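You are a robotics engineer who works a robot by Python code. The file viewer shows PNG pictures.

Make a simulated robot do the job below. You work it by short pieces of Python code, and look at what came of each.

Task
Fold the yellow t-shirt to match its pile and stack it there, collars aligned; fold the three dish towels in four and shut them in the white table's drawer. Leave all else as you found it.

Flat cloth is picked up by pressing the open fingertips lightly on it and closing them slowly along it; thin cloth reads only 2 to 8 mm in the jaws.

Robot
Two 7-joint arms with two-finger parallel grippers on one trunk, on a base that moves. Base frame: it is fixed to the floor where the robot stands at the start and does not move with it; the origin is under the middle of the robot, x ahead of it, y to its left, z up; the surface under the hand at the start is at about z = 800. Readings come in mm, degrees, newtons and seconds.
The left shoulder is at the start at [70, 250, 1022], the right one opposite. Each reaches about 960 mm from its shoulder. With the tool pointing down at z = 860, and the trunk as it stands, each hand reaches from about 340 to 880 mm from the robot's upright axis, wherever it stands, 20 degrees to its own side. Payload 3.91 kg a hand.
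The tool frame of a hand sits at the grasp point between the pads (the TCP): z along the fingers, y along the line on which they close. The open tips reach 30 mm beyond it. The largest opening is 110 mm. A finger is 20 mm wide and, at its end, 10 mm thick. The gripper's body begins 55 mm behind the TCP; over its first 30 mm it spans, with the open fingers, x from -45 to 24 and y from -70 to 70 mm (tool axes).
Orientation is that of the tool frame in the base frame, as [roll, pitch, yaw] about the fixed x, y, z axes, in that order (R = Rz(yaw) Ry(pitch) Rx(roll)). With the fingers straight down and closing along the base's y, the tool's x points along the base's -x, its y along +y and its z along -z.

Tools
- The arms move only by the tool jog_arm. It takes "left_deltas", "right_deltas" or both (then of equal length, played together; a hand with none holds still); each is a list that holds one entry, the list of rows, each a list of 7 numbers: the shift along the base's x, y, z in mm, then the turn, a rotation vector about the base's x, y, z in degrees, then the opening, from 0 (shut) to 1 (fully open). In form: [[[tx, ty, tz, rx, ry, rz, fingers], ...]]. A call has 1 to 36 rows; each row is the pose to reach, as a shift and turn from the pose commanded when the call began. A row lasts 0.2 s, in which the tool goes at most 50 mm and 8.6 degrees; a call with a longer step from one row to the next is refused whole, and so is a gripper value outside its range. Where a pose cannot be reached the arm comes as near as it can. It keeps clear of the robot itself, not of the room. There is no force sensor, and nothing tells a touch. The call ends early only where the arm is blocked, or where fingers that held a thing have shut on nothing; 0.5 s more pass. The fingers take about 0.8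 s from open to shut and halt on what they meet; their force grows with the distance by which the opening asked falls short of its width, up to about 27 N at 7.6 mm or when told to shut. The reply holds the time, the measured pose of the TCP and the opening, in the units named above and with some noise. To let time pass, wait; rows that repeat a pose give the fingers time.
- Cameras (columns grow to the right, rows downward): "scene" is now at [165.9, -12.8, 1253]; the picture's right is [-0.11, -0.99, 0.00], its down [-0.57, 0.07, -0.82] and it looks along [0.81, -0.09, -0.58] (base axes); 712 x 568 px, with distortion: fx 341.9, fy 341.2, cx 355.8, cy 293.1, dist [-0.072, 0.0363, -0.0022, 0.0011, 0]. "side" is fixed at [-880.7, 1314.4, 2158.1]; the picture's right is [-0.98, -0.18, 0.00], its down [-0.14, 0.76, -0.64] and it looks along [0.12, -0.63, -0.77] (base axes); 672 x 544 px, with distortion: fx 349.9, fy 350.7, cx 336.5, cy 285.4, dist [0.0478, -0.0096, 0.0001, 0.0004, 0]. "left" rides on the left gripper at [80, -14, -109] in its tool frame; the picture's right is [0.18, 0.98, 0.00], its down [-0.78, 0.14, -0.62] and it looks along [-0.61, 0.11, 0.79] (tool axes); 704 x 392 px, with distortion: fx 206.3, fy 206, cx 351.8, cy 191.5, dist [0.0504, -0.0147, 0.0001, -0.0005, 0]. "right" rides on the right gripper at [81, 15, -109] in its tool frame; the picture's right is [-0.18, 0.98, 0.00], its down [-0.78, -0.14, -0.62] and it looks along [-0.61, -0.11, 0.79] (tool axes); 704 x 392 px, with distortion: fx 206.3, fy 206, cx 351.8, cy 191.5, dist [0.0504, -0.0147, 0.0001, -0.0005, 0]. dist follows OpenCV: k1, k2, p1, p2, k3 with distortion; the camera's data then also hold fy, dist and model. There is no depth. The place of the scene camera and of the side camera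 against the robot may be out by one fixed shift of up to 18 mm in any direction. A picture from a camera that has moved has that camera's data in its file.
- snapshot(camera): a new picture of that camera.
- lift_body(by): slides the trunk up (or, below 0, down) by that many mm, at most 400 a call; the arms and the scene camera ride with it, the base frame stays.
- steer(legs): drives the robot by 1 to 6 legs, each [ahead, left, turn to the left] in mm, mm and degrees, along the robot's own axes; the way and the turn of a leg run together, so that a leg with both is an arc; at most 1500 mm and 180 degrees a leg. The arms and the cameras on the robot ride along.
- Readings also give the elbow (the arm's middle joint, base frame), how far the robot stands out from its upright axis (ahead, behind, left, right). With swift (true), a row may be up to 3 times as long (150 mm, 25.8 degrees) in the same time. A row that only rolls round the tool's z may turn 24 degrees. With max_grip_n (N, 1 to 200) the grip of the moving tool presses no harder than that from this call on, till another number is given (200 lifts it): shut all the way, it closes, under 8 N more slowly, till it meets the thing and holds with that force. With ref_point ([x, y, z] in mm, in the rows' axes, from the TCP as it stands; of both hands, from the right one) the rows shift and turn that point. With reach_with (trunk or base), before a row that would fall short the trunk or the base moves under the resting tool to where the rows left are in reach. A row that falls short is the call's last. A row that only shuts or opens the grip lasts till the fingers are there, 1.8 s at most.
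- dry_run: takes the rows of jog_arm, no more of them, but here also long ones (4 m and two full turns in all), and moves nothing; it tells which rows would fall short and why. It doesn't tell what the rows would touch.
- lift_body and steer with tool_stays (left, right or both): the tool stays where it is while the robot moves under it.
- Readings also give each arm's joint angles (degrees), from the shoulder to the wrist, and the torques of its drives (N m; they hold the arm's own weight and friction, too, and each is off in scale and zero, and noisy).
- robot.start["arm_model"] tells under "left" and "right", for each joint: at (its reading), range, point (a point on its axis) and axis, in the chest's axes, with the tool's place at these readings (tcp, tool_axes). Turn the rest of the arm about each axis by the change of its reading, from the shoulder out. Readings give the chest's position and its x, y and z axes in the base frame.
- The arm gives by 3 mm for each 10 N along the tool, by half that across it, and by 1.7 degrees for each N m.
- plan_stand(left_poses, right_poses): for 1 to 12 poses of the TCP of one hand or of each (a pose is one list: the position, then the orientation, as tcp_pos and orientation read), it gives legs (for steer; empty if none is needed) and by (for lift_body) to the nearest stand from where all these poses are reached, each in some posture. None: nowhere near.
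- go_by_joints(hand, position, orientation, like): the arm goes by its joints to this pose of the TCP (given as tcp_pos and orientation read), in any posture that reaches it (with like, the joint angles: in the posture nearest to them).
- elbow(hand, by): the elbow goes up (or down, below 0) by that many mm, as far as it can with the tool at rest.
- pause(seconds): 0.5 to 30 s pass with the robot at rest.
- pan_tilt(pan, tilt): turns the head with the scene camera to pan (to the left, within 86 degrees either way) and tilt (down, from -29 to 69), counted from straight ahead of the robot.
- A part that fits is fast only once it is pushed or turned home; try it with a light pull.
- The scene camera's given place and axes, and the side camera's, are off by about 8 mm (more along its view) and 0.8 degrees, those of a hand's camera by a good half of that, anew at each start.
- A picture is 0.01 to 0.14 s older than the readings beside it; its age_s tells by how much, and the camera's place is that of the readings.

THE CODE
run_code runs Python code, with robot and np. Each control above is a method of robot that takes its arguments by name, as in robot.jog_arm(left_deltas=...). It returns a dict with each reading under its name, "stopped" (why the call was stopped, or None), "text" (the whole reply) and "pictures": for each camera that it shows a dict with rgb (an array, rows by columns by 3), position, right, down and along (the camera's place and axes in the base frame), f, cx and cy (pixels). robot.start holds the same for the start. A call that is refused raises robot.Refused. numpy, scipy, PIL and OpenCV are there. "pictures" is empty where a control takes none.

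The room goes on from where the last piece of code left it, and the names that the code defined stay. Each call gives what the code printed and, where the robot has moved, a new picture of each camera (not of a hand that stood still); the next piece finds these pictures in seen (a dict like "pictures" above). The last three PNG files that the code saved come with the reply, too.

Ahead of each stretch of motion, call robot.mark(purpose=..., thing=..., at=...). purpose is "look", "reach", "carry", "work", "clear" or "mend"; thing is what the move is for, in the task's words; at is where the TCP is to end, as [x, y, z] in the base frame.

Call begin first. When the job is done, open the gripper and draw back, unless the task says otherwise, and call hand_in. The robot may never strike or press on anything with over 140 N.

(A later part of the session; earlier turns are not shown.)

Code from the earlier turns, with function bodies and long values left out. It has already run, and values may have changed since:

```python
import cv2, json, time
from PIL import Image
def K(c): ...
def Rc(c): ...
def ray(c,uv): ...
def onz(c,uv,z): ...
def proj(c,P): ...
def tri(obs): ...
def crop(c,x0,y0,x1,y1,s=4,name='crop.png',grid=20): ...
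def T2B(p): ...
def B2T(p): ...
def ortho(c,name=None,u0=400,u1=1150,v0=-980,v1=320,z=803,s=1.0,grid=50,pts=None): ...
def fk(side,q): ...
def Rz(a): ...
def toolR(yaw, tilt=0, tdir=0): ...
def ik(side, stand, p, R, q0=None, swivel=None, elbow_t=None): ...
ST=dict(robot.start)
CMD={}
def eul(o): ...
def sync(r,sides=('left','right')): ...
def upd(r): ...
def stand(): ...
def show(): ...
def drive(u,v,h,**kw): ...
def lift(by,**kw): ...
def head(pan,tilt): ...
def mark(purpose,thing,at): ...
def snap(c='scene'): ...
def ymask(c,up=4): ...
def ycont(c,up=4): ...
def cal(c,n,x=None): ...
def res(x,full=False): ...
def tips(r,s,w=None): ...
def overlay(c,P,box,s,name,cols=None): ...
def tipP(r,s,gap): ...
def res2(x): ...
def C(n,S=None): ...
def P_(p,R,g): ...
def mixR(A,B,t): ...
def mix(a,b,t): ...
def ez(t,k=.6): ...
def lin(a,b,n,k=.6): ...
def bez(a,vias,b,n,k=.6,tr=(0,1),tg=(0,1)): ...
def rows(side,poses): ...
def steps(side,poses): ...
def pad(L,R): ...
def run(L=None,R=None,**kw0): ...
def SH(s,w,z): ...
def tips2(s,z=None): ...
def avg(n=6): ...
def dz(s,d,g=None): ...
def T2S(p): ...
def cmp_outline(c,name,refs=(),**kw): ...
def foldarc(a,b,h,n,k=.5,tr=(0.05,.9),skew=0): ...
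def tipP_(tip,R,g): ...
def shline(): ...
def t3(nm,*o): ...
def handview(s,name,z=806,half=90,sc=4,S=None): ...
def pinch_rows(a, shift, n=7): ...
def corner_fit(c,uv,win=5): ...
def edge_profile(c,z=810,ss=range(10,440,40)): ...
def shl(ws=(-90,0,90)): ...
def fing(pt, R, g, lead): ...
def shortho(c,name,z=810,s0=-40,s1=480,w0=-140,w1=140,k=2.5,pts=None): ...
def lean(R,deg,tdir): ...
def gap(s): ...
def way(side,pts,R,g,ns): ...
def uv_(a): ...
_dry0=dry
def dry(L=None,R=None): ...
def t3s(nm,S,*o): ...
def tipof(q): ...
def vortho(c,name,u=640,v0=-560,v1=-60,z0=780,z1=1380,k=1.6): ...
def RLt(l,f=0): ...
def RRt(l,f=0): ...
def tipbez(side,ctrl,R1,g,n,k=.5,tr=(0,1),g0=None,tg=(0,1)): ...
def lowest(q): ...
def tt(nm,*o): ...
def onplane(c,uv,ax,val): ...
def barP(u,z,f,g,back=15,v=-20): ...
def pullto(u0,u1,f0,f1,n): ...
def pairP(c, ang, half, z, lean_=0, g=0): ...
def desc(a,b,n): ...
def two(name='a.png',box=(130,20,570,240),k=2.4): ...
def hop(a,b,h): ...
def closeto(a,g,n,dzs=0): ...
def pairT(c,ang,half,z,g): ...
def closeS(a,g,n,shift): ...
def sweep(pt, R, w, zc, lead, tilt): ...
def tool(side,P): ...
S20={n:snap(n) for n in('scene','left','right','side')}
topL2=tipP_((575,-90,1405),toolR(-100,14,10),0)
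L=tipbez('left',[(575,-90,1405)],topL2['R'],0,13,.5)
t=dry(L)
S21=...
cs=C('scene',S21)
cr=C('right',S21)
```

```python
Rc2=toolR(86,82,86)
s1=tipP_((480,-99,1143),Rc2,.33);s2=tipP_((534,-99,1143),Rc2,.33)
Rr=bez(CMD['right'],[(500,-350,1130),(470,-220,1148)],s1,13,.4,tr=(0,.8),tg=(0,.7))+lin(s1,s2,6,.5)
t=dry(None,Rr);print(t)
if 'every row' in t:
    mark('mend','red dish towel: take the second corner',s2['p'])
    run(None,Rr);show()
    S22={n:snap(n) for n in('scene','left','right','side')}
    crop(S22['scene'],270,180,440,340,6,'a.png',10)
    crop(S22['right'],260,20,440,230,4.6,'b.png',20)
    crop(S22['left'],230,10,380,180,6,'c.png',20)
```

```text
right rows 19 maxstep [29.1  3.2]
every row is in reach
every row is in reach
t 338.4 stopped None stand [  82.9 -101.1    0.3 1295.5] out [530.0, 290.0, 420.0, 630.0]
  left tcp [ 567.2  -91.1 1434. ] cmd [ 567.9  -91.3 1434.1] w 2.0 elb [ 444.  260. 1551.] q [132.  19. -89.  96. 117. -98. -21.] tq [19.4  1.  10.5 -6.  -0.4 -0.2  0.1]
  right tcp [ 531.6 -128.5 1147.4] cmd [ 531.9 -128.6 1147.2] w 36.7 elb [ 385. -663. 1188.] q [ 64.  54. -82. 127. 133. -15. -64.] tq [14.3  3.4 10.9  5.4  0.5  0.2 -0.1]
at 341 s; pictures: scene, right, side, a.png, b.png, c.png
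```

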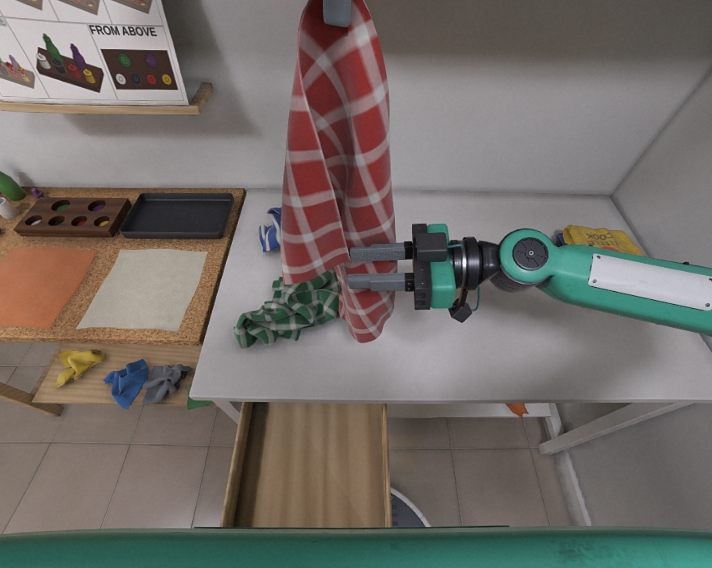

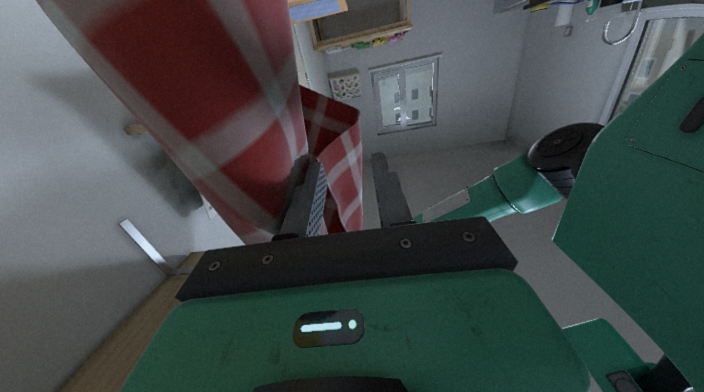

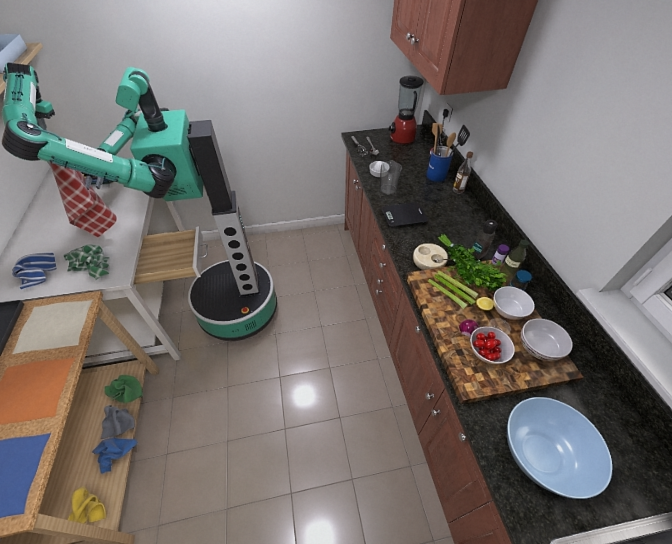

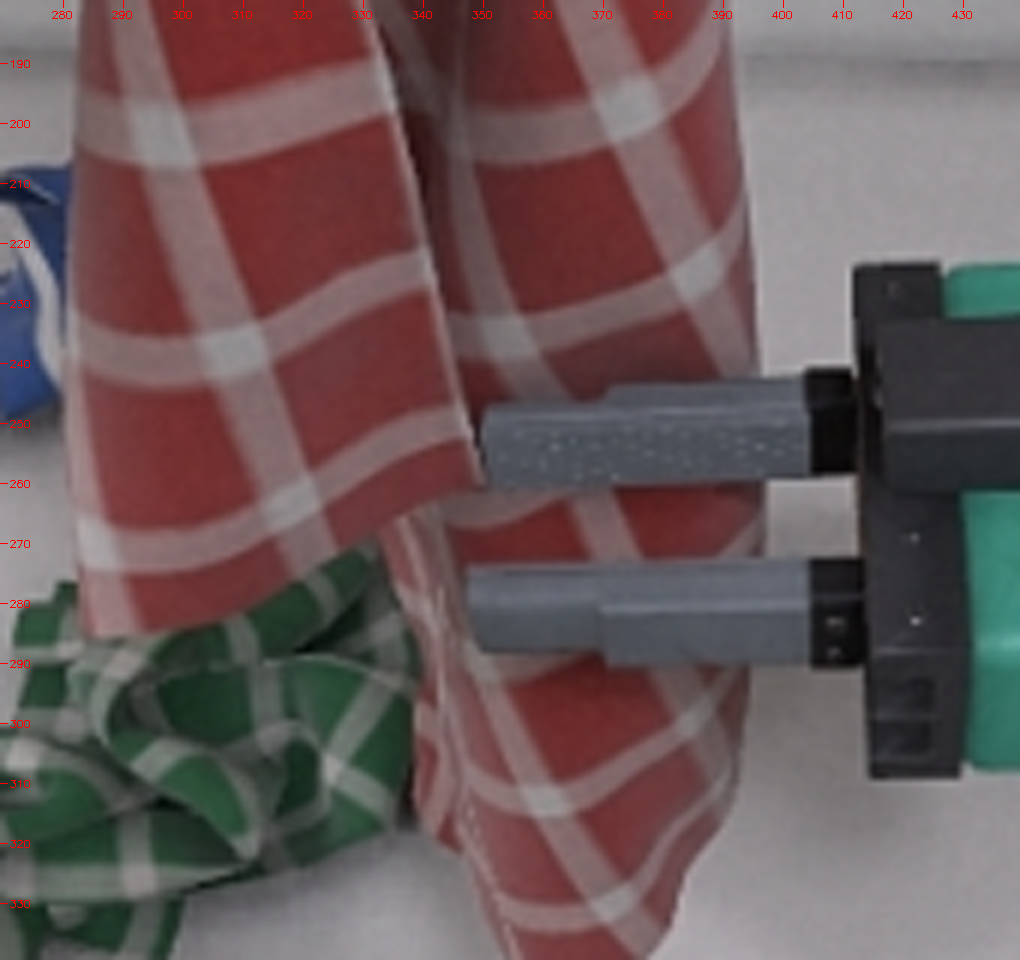

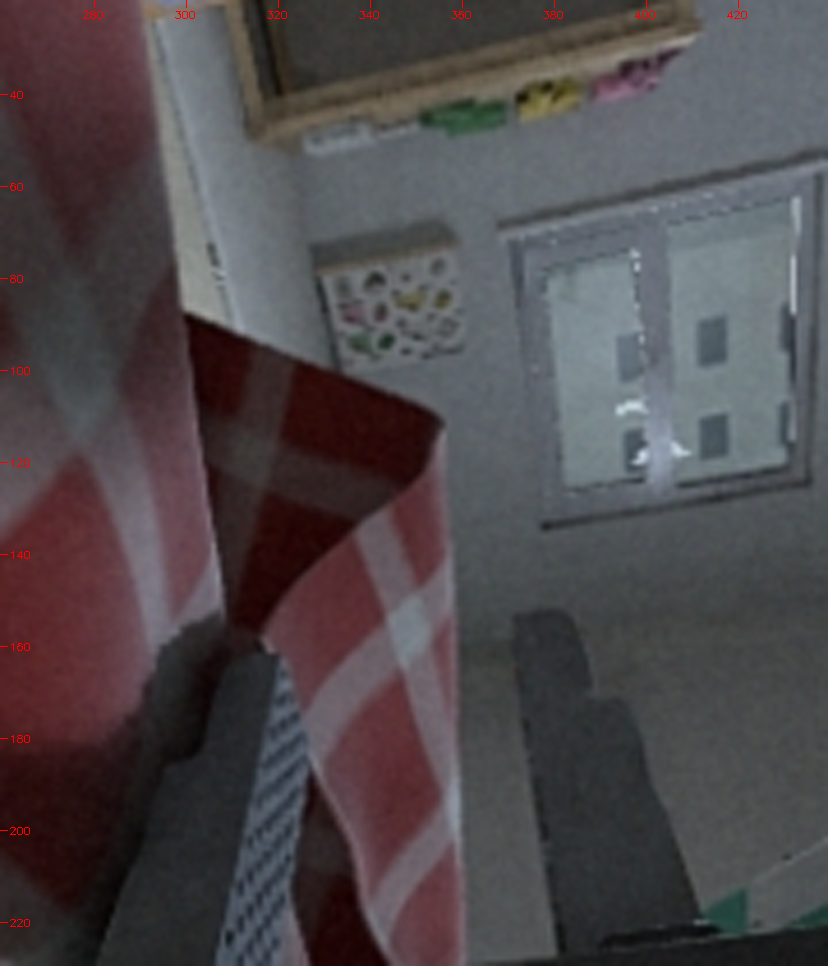

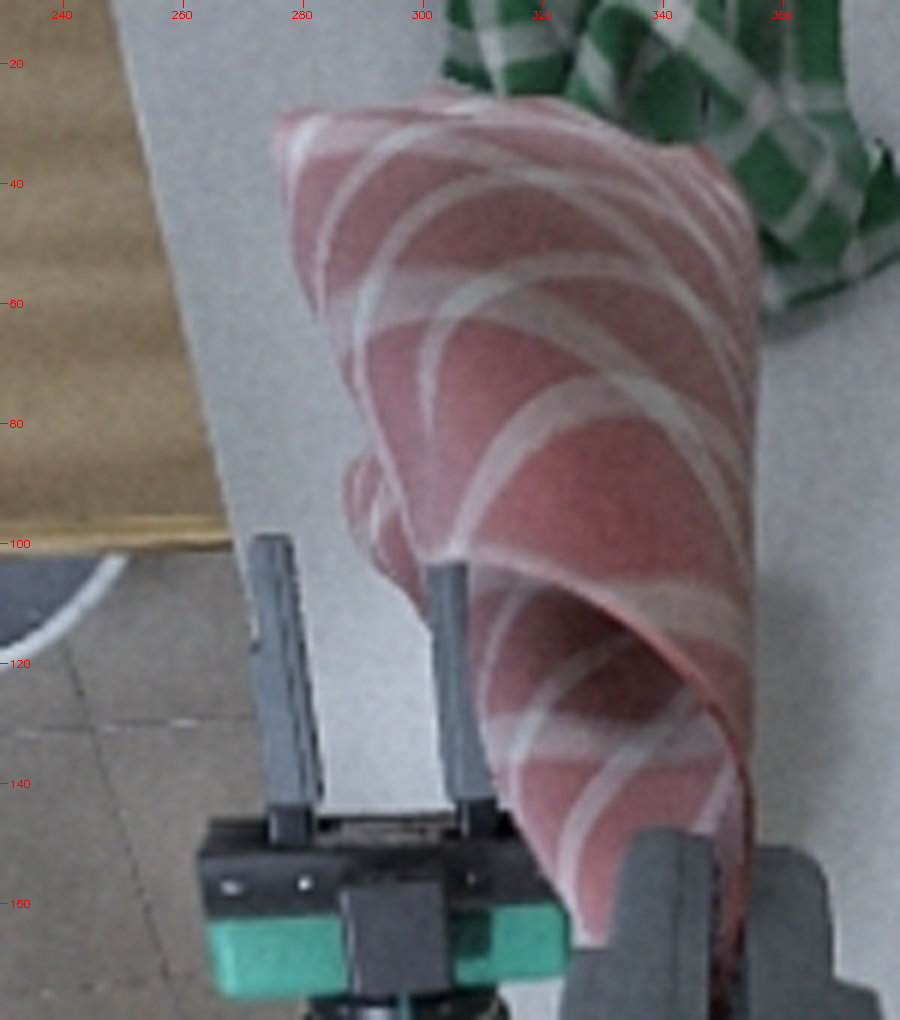

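```python
Rc2=toolR(97,82,97)
s3=tipP_((551,-103,1143),Rc2,.36)
run(None,lin(CMD['right'],s3,3,.3))
def look3(sc,rt,lf=None):
    S={n:snap(n) for n in('scene','left','right')}
    crop(S['scene'],*sc,6,'a.png',10);crop(S['right'],*rt,5,'b.png',20)
    if lf: crop(S['left'],*lf,5,'c.png',20)
    return S
S23=look3((270,190,430,320),(270,60,430,230),(230,10,380,180))
```

```text
at 345 s; pictures: scene, right, side, a.png, b.png, c.png
```

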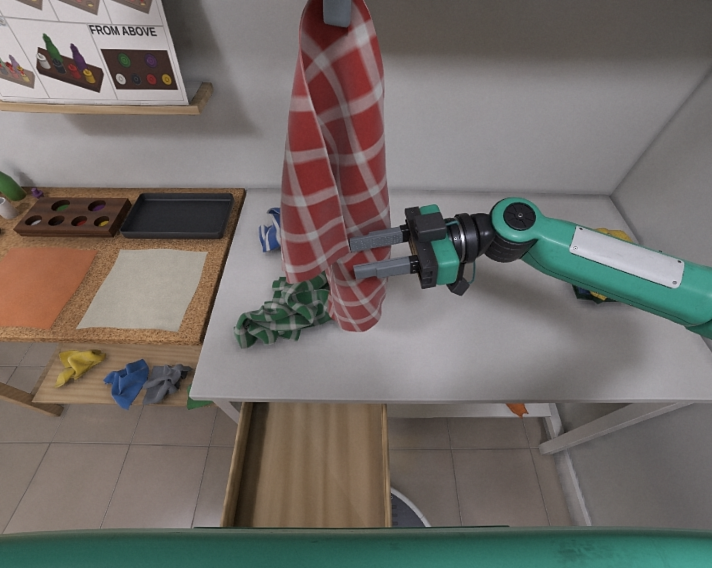

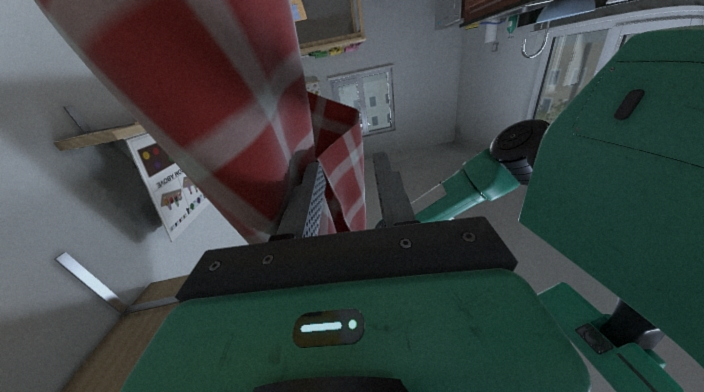

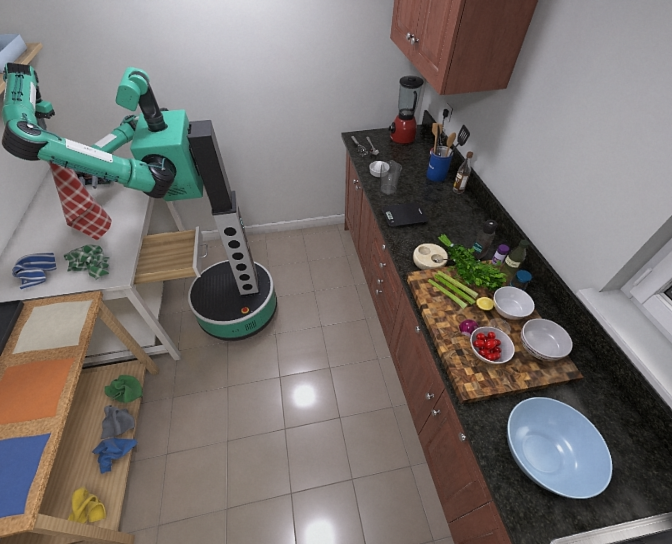

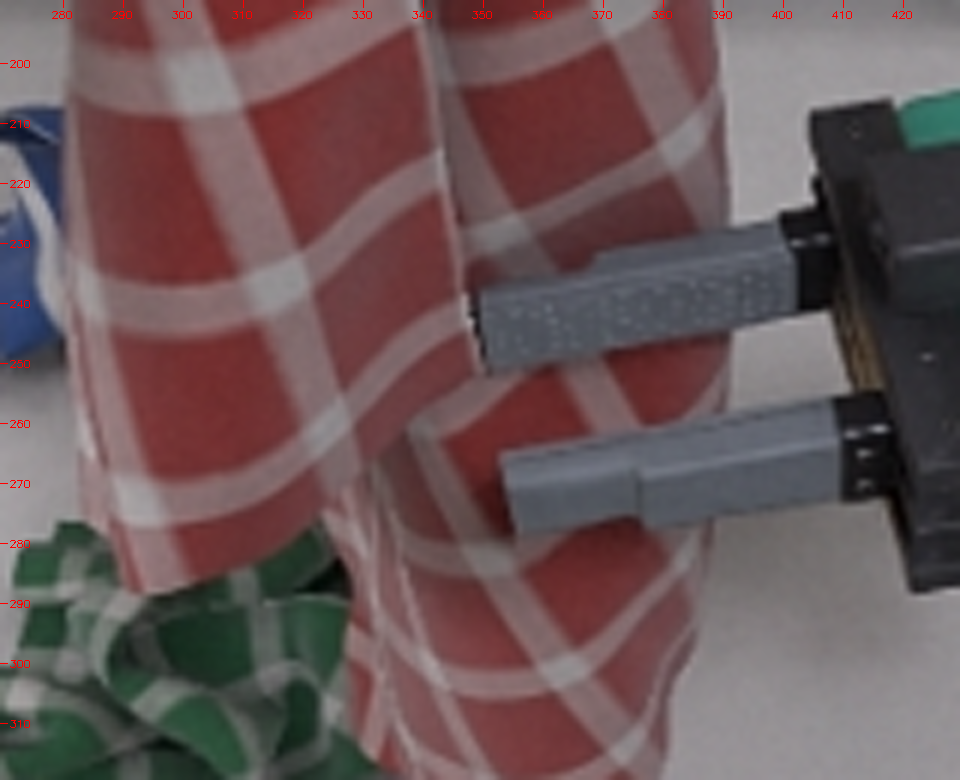

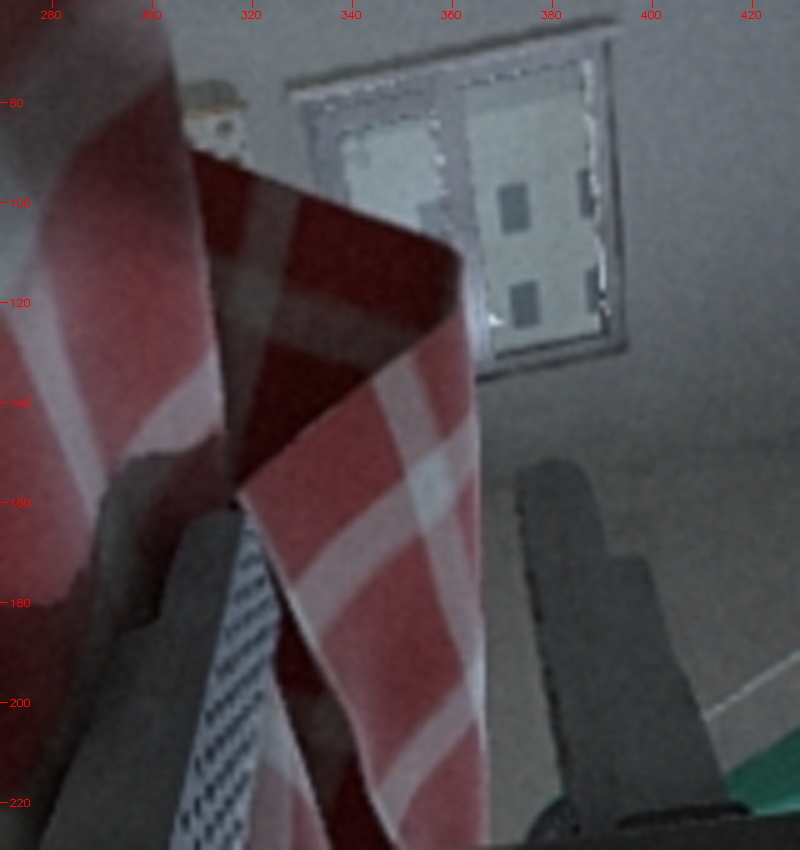

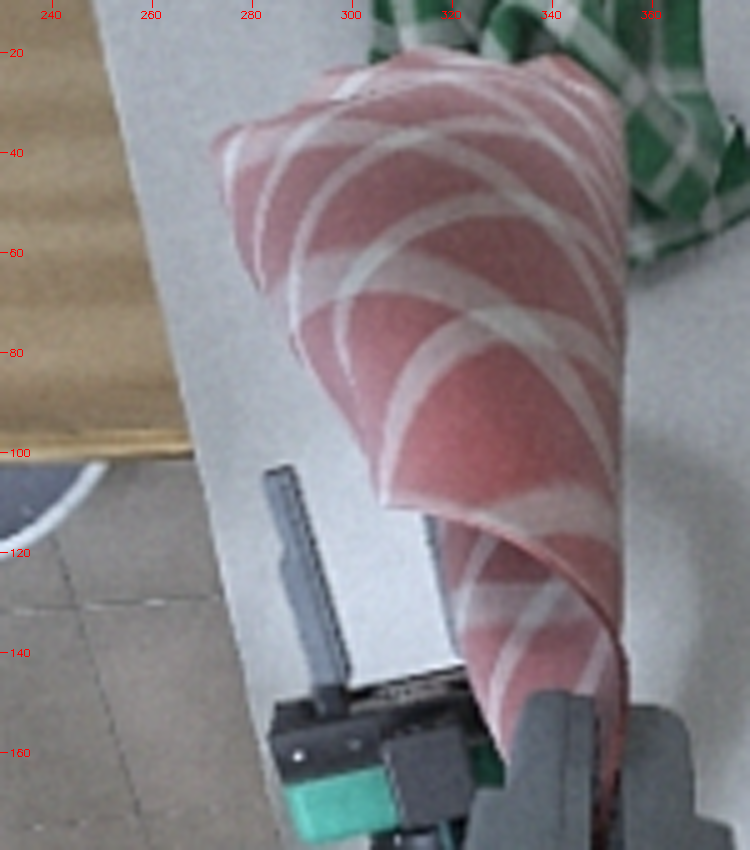

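```python
Rc2=toolR(106,82,106)
s4=tipP_((578,-111,1144),Rc2,.42)
a=CMD['right']
run(None,[mix(a,s4,.6),s4])
S24=look3((270,190,430,320),(270,60,430,230),(230,10,380,180))
```

```text
at 349 s; pictures: scene, right, side, a.png, b.png, c.png
```

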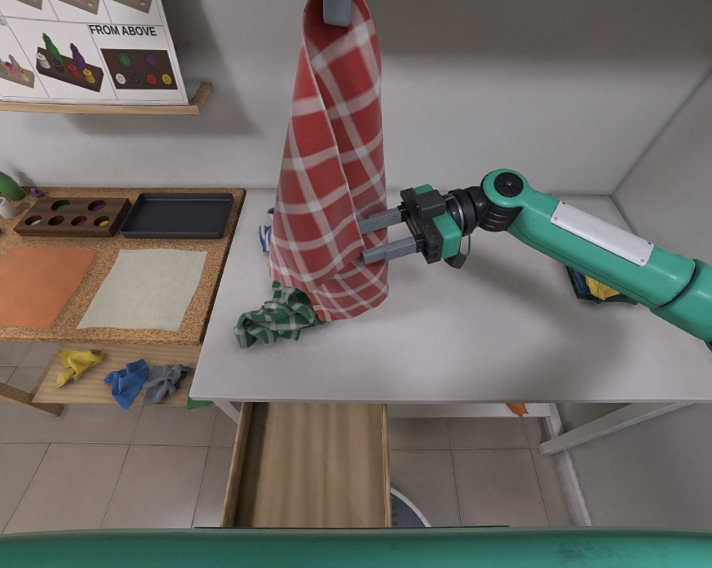

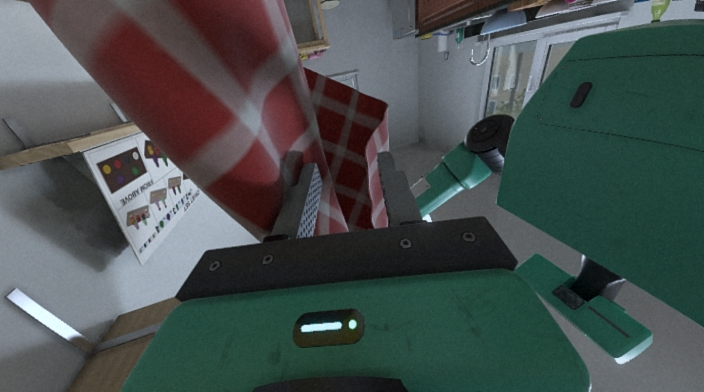

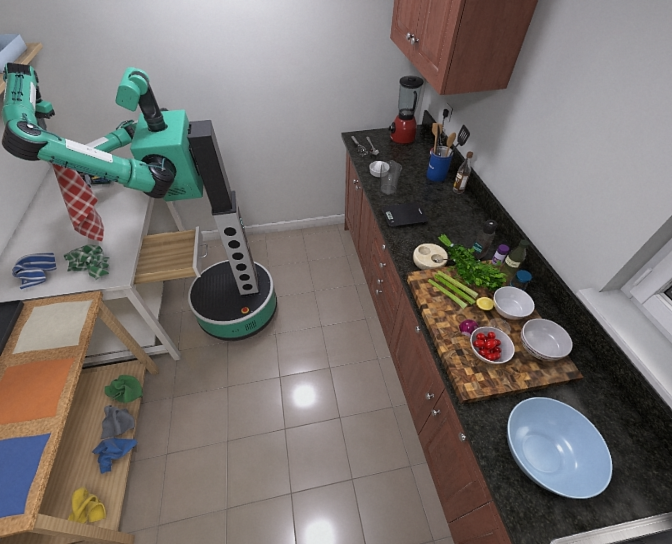

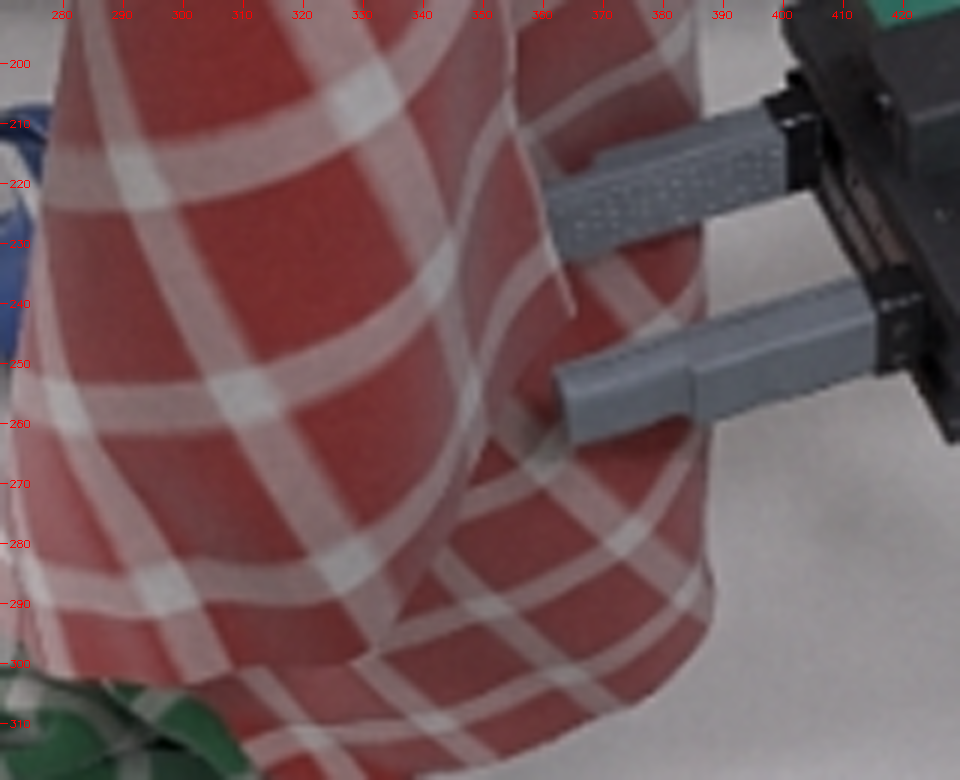

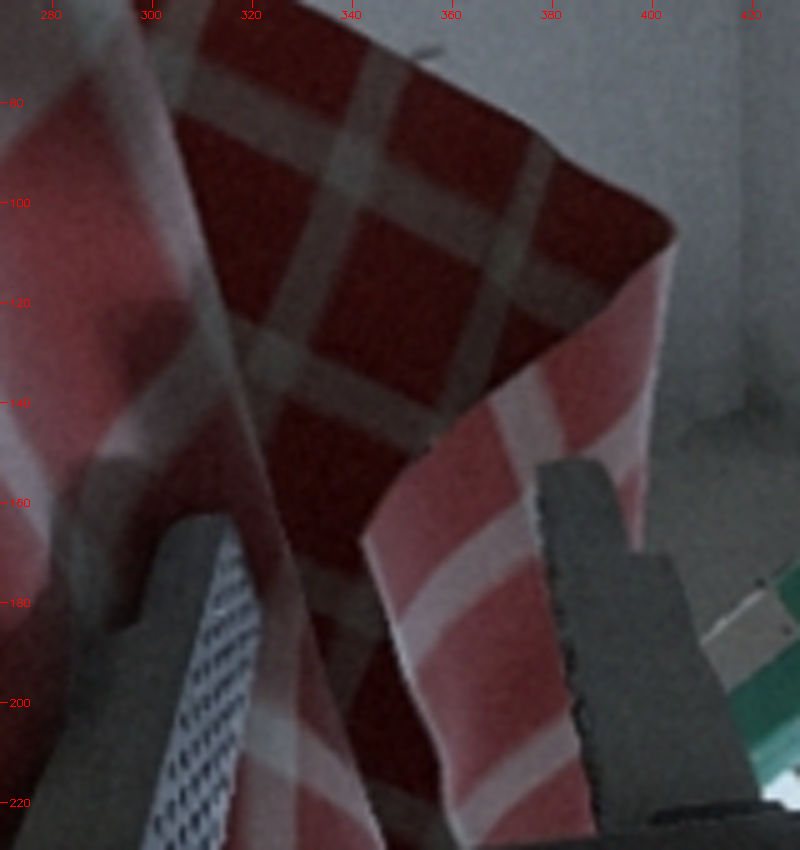

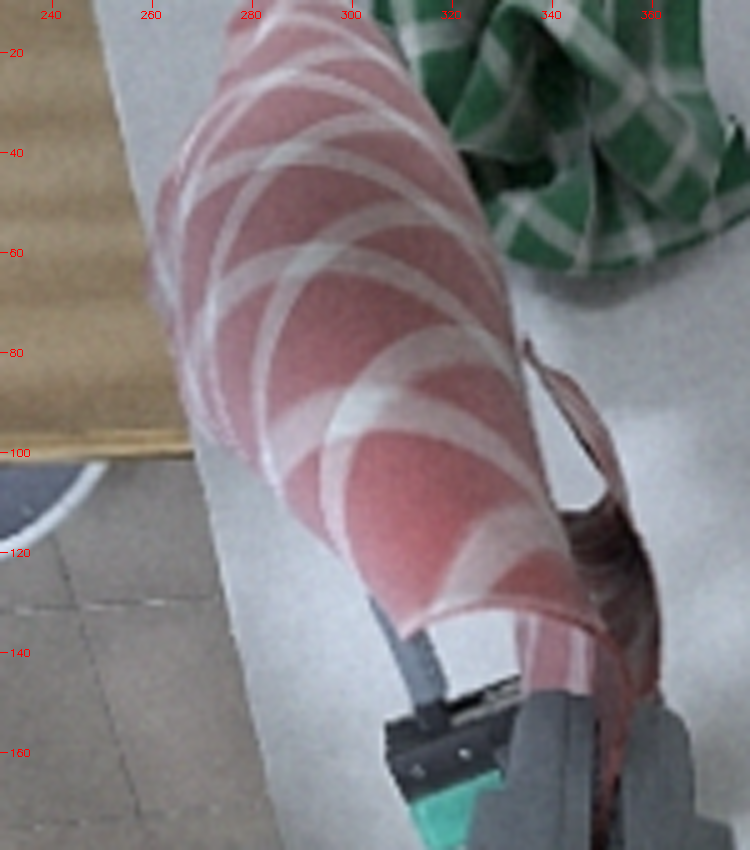

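```python
r=robot.pause(seconds=1.0);upd(r)
S25=look3((290,190,430,310),(290,90,430,230))
S25b=snap('right');crop(S25b,290,90,430,230,5,'c.png',20)
```

```text
at 353 s; pictures: scene, side, a.png, b.png, c.png
```

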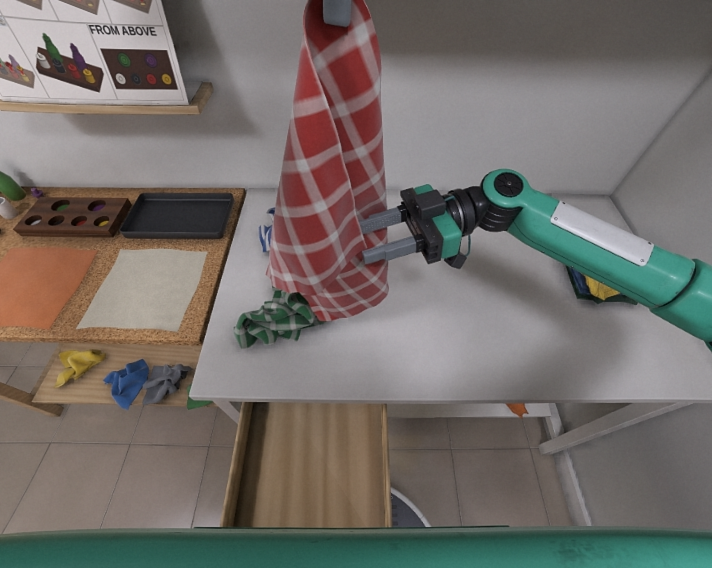

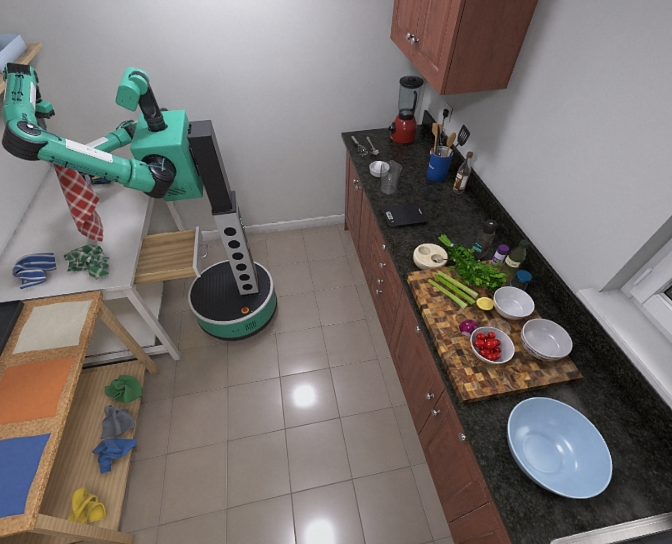

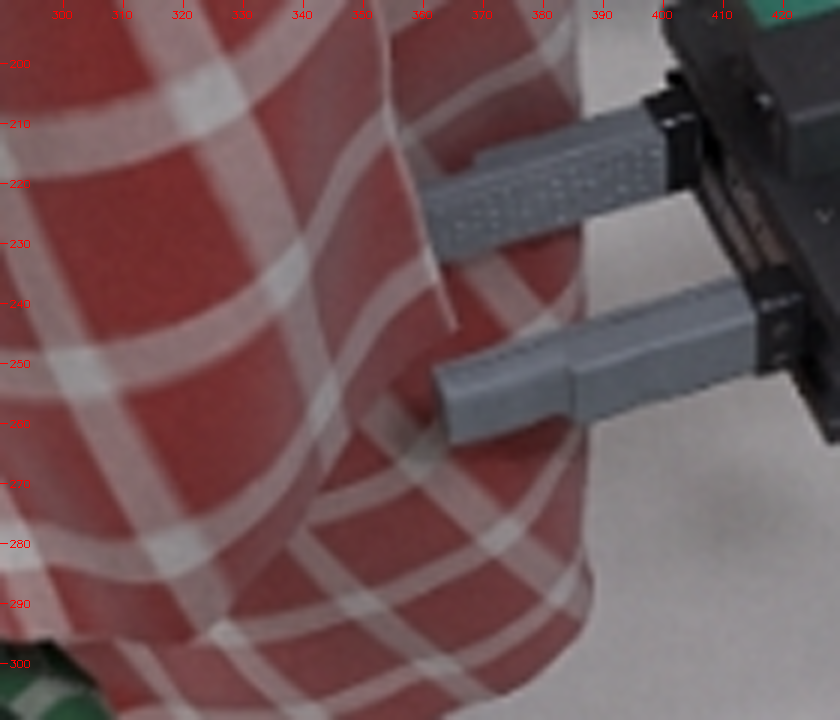

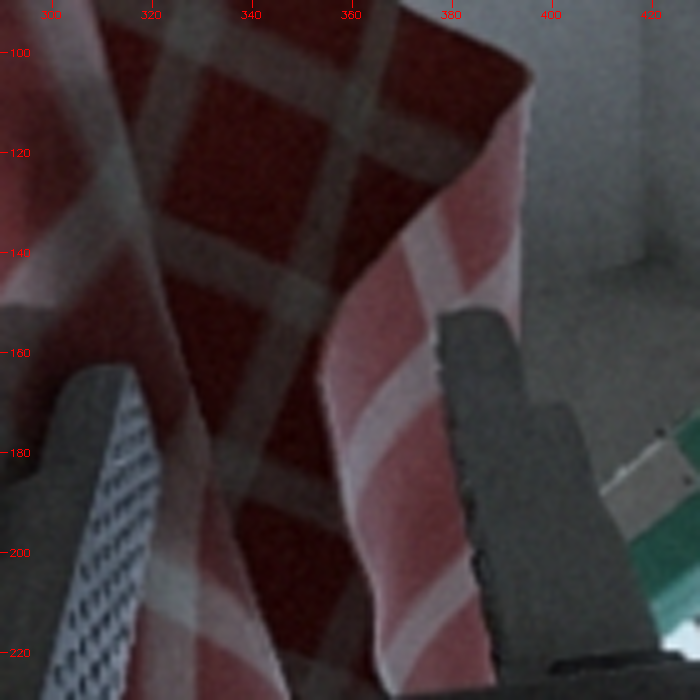

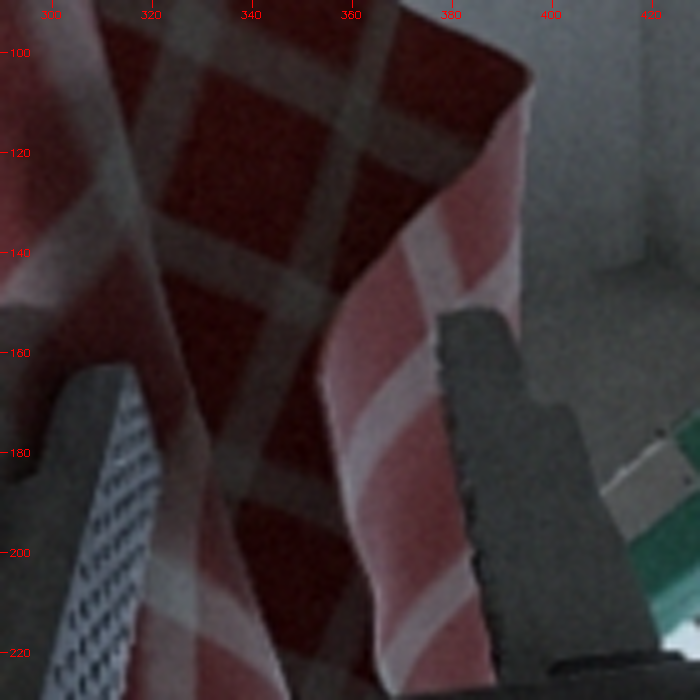

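```python
c=t3s('corner',S25,('scene',(365.5,244.5)),('right',(354,163)))
e=t3s('stripe at long edge',S25,('scene',(347,263)),('right',(373,133)))
e2=t3s('stripe at short edge',S25,('scene',(361,234)),('right',(360,187)))
ft=t3s('far tip low inner',S25,('scene',(362.5,233)),('right',(316,163)))
for p in(c,e,e2,ft): print(tool('right',p))
```

```text
corner [ 574.3 -116.2 1137.9] [0.5 0.9]
stripe at long edge [ 548.4  -89.8 1126.6] [0.8 1.4]
stripe at short edge [ 571.2 -109.1 1163.3] [0.  0.1]
far tip low inner [ 602.7 -112.4 1132. ] [0.8 1.6]
[ 6.8  5.1 26.1]
[13.7 22.9 59.7]
[-19.4   6.2  30.3]
[ 13.2 -23.2  22.9]
at 353 s; pictures: none, as the robot has not moved
```

```python
a=CMD['right'];R=a['R']
g=P_(a['p']+R@np.array([-5,9,27]),R,.3)
Rr=lin(a,g,3,.3)+[P_(g['p']+R@np.array([0,1,1]),R,.1),P_(g['p']+R@np.array([0,1,1.5]),R,0)]
run(None,Rr);print(ST['right_grip_width'],ST['left_grip_width'])
S26=look3((290,190,430,310),(290,90,430,230))
```

```text
2.0 2.0
at 357 s; pictures: scene, right, side, a.png, b.png
```

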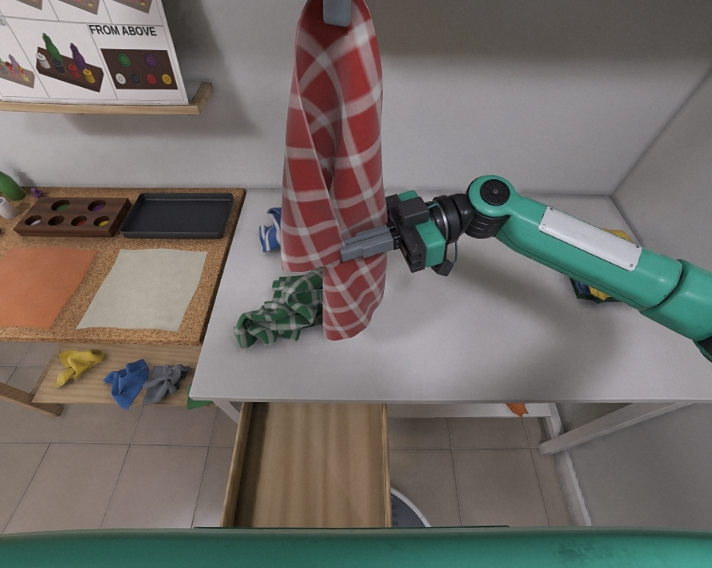

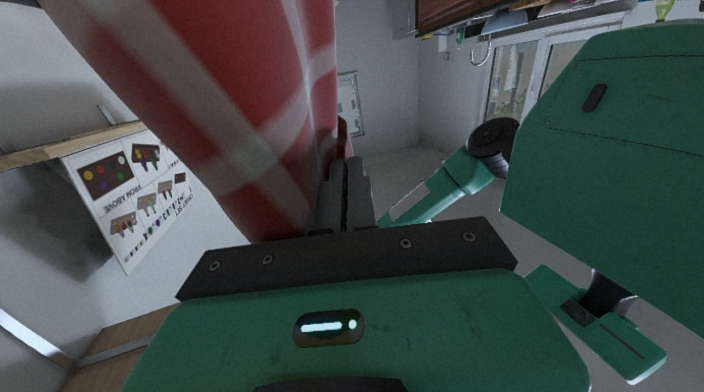

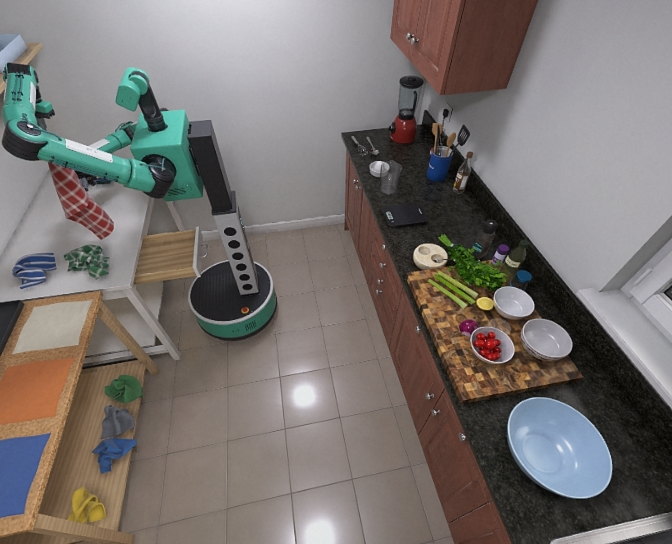

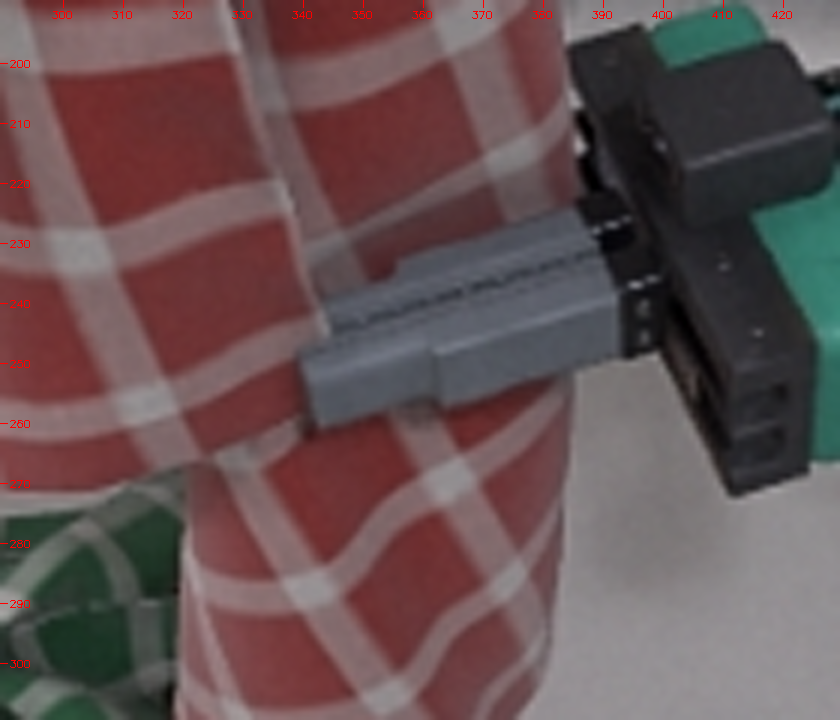

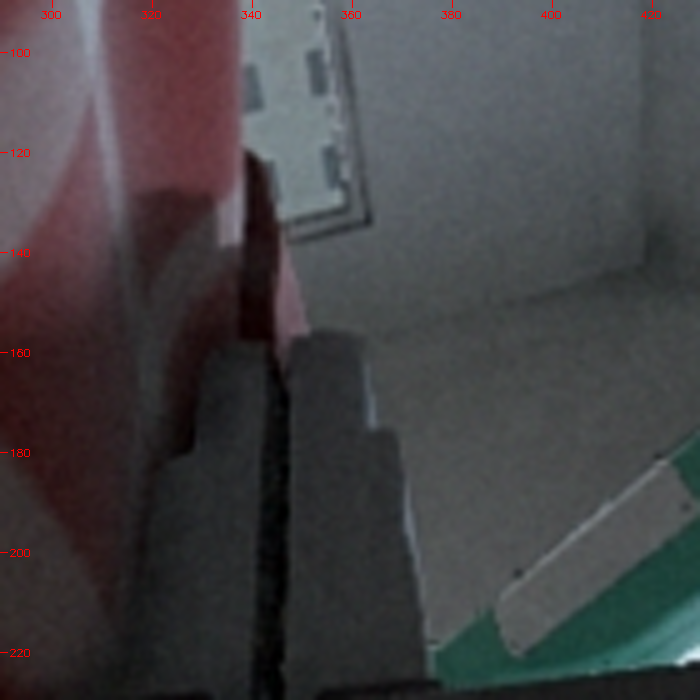

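```python
def RC(yaw,inl,side):
    # yaw about the upright, inward lean toward the other hand (azimuth yaw+180 for the left far hand), sideways lean
    return lean(lean(toolR(yaw,0,0),inl,yaw+180),side,yaw-90)
aL,aR=CMD['left'],CMD['right'];pL0,pR0=tipof(aL),tipof(aR);print(pL0,pR0,np.linalg.norm(pL0-pR0))
pL1=np.array([700,-105,1312.]);H1=196
n=24;L=[];Rr=[]
d0=(pR0-pL0);r0=np.linalg.norm(d0)
for i in range(n):
    t=ez((i+1)/n,.5)
    pl=pL0+(pL1-pL0)*np.array([min(1,t*1.15),t,t])
    th=np.radians(2+(91-2)*t);H=250+(H1-250)*t;r=r0+(290-r0)*t
    pr=pl+r*np.sin(th)*uv_(H)+[0,0,-r*np.cos(th)]+(1-t)*np.array([d0[0]+3,d0[1]+8,0])
    yl=-100+(H1-180+100)*t
    RL=lean(lean(toolR(yl,0,0),14*(1-t),10),0,0);RL=lean(lean(RL,18*t,H1),52*t,-90)
    hr=286+(H1-286)*t;RR=toolR(hr-180,82*(1-ez(min(1,t*1.15),.2))+4,hr-180)
    L.append(tipP_(pl,RL,0));Rr.append(tipP_(pr,RR,0))
for q,p in list(zip(L,Rr))[::3]+[(L[-1],Rr[-1])]: print(tipof(q).round(0),(q['p']-160*q['R'][:,2]).round(0),tipof(p).round(0),(p['p']-160*p['R'][:,2]).round(0))
print(_dry0(L,Rr))
```

```text
[ 575.  -90. 1405.] [ 560.4  -86.  1145. ] 260.45511678888096
[ 578.  -90. 1403.] [ 535.  -94. 1588.] [ 560.  -96. 1142.] [ 606. -279. 1162.]
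[ 592.  -92. 1394.] [ 559.  -76. 1580.] [ 556. -133. 1136.] [ 573. -317. 1182.]
[ 611.  -94. 1382.] [ 591.  -53. 1566.] [ 542. -176. 1137.] [ 523. -346. 1221.]
[ 632.  -96. 1368.] [ 627.  -28. 1545.] [ 516. -212. 1152.] [ 468. -347. 1276.]
[ 654.  -98. 1354.] [ 666.   -2. 1517.] [ 485. -232. 1180.] [ 427. -318. 1339.]
[ 676. -101. 1340.] [ 703.   19. 1485.] [ 457. -232. 1219.] [ 414. -272. 1400.]
[ 696. -103. 1327.] [ 736.   34. 1452.] [ 442. -216. 1261.] [ 424. -227. 1450.]
[ 700. -104. 1317.] [ 751.   44. 1424.] [ 427. -196. 1299.] [ 414. -201. 1488.]
[ 700. -105. 1312.] [ 756.   47. 1410.] [ 421. -185. 1317.] [ 409. -189. 1507.]
left rows 24 maxstep [10.1  6.9]
right rows 24 maxstep [16.8  7.1]
right hand would fall short: row 12, 13, 14, 15 (row 12: joint 4 at its end (1 is at the shoulder); short by 5.0 mm and 2.0 degrees; another posture of the arm reaches the last pose; with reach_with the robot looks for a place from which the rows are in reach)
right hand would fall short: row 12, 13, 14, 15 (row 12: joint 4 at its end (1 is at the shoulder); short by 5.0 mm and 2.0 degrees; another posture of the arm reaches the last pose; with reach_with the robot looks for a place from which the rows are in reach)
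at 359 s; pictures: scene, side
```

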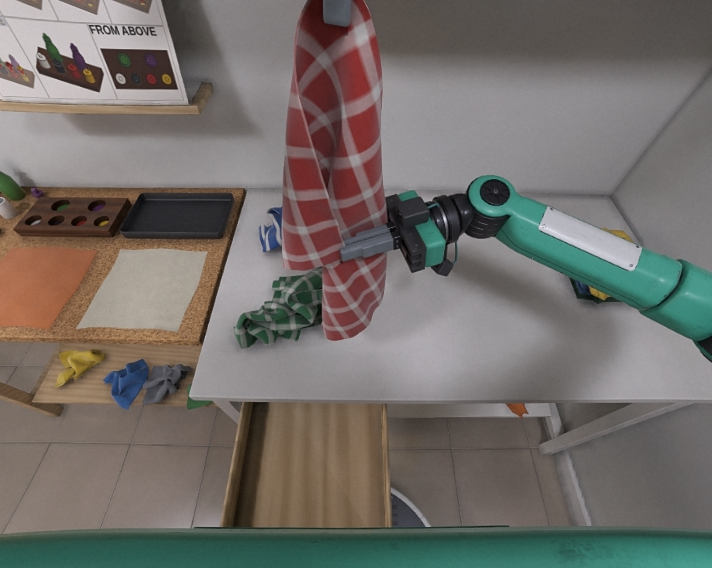

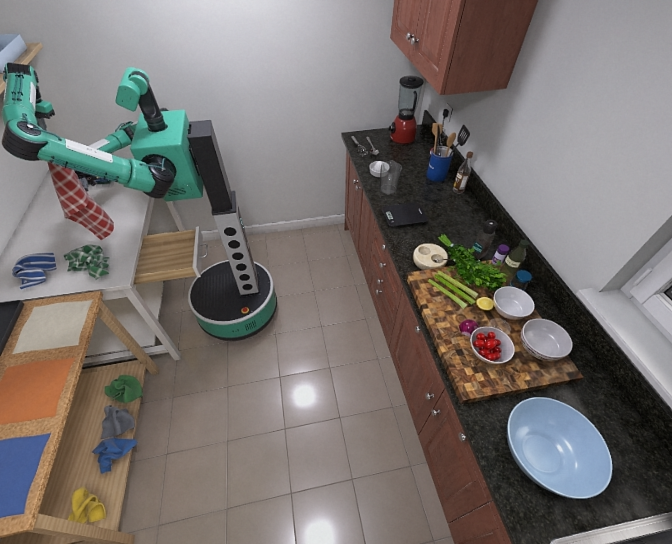

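```python
def shelfd(q):
    m=1e9
    for P in (q['p']-160*q['R'][:,2],q['p']+q['R']@[80,0,-109],q['p']+q['R']@[0,60,-90],q['p']+q['R']@[0,-60,-90]):
        m=min(m,np.hypot(max(0,770-P[0]),max(0,1480-P[2])))
    return m
pL1=np.array([708,-95,1308.]);H1=194
n=24;L=[];Rr=[]
for i in range(n):
    t=ez((i+1)/n,.5)
    pl=pL0+(pL1-pL0)*np.array([min(1,t*1.35),t,t])
    th=np.radians(2+(91-2)*t);H=235+(H1-235)*min(1,t*1.4);r=r0+(290-r0)*t
    pr=pl+r*np.sin(th)*uv_(H)+[0,0,-r*np.cos(th)]+(1-t)*np.array([d0[0]+5,d0[1]+7,0])
    yl=-100+(H1-180+100)*t
    RL=lean(toolR(yl,0,0),14*(1-t),10);RL=lean(RL,62*min(1,t*1.45),-90)
    hr=286+(H1-286)*t;RR=toolR(hr-180,82*(1-ez(min(1,t*1.4),.2)),hr-180)
    L.append(tipP_(pl,RL,0));Rr.append(tipP_(pr,RR,0))
for q,p in list(zip(L,Rr))[::3]+[(L[-1],Rr[-1])]: print(tipof(q).round(0),(q['p']-160*q['R'][:,2]).round(0),round(shelfd(q)),tipof(p).round(0),(p['p']-160*p['R'][:,2]).round(0))
t=_dry0(L,Rr);print(t)
```

```text
[ 579.  -90. 1403.] [ 535.  -91. 1588.] 161 [ 559.  -94. 1142.] [ 604. -276. 1176.]
[ 597.  -91. 1393.] [ 557.  -63. 1577.] 140 [ 549. -124. 1136.] [ 565. -302. 1202.]
[ 620.  -91. 1381.] [ 585.  -26. 1556.] 116 [ 529. -154. 1136.] [ 511. -308. 1247.]
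[ 646.  -92. 1367.] [ 619.   14. 1522.] 97 [ 501. -173. 1150.] [ 462. -278. 1304.]
[ 674.  -93. 1351.] [ 654.   49. 1477.] 110 [ 472. -173. 1178.] [ 440. -219. 1359.]
[ 701.  -94. 1337.] [ 688.   73. 1428.] 97 [ 453. -154. 1216.] [ 450. -156. 1406.]
[ 708.  -94. 1324.] [ 701.   73. 1414.] 85 [ 437. -160. 1258.] [ 437. -160. 1448.]
[ 708.  -95. 1313.] [ 706.   73. 1403.] 80 [ 428. -164. 1295.] [ 428. -164. 1485.]
[ 708.  -95. 1308.] [ 708.   73. 1397.] 80 [ 427. -165. 1313.] [ 427. -165. 1503.]
left rows 24 maxstep [12.   8.1]
right rows 24 maxstep [17.2  8. ]
every row is in reach
every row is in reach
at 359 s; pictures: scene, side
```

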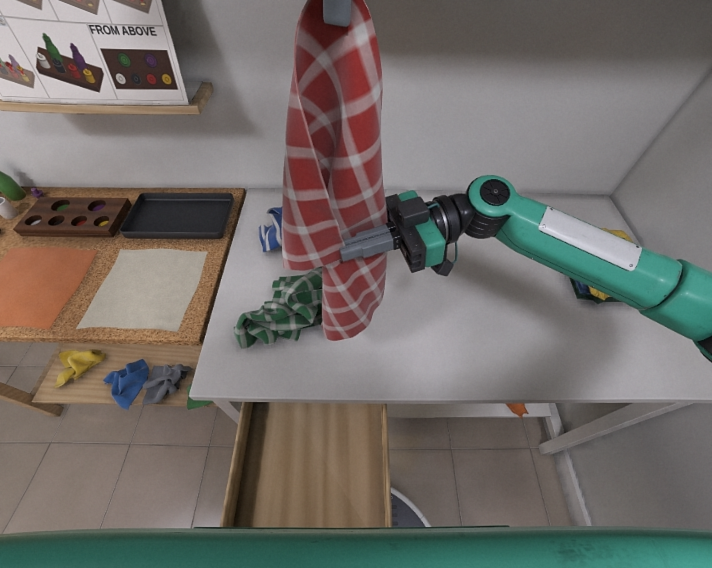

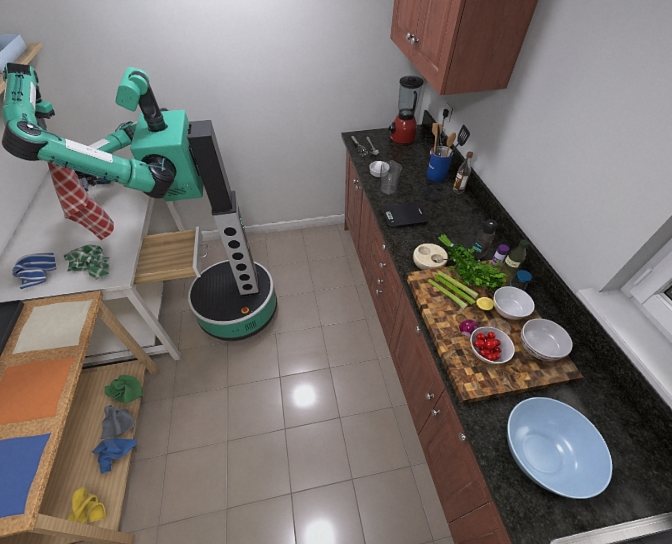

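```python
mark('mend','red dish towel: spread it between the hands',Rr[-1]['p'])
run(L,Rr);r=robot.pause(seconds=1.0);upd(r);show()
S27={n:snap(n) for n in('scene','left','right','side')}
crop(S27['side'],0,60,170,270,4.5,'a.png',20)
Image.fromarray(np.vstack([cv2.resize(S27[n]['rgb'][0:240,130:570],None,fx=2.2,fy=2.2,interpolation=cv2.INTER_CUBIC) for n in('left','right')])).save('b.png')
```

```text
t 365.8 stopped None stand [  82.9 -101.1    0.3 1294.2] out [680.0, 290.0, 560.0, 500.0]
  left tcp [ 707.5  -67.9 1322.3] cmd [ 708.   -68.5 1322.1] w 2.0 elb [ 473.  385. 1360.] q [102.  39. -89.  93. 142. -50.  54.] tq [23.8 -1.7 13.6 -1.9  0.4  0.4  0.1]
  right tcp [ 426.4 -164.3 1342.8] cmd [ 426.7 -165.1 1343.1] w 2.0 elb [ 426. -535. 1528.] q [131.  30. -89. 123. 132. -89.  79.] tq [13.7 -3.6  7.8 -7.   0.1 -0.3 -0.1]
at 367 s; pictures: scene, right, left, side, a.png, b.png
```

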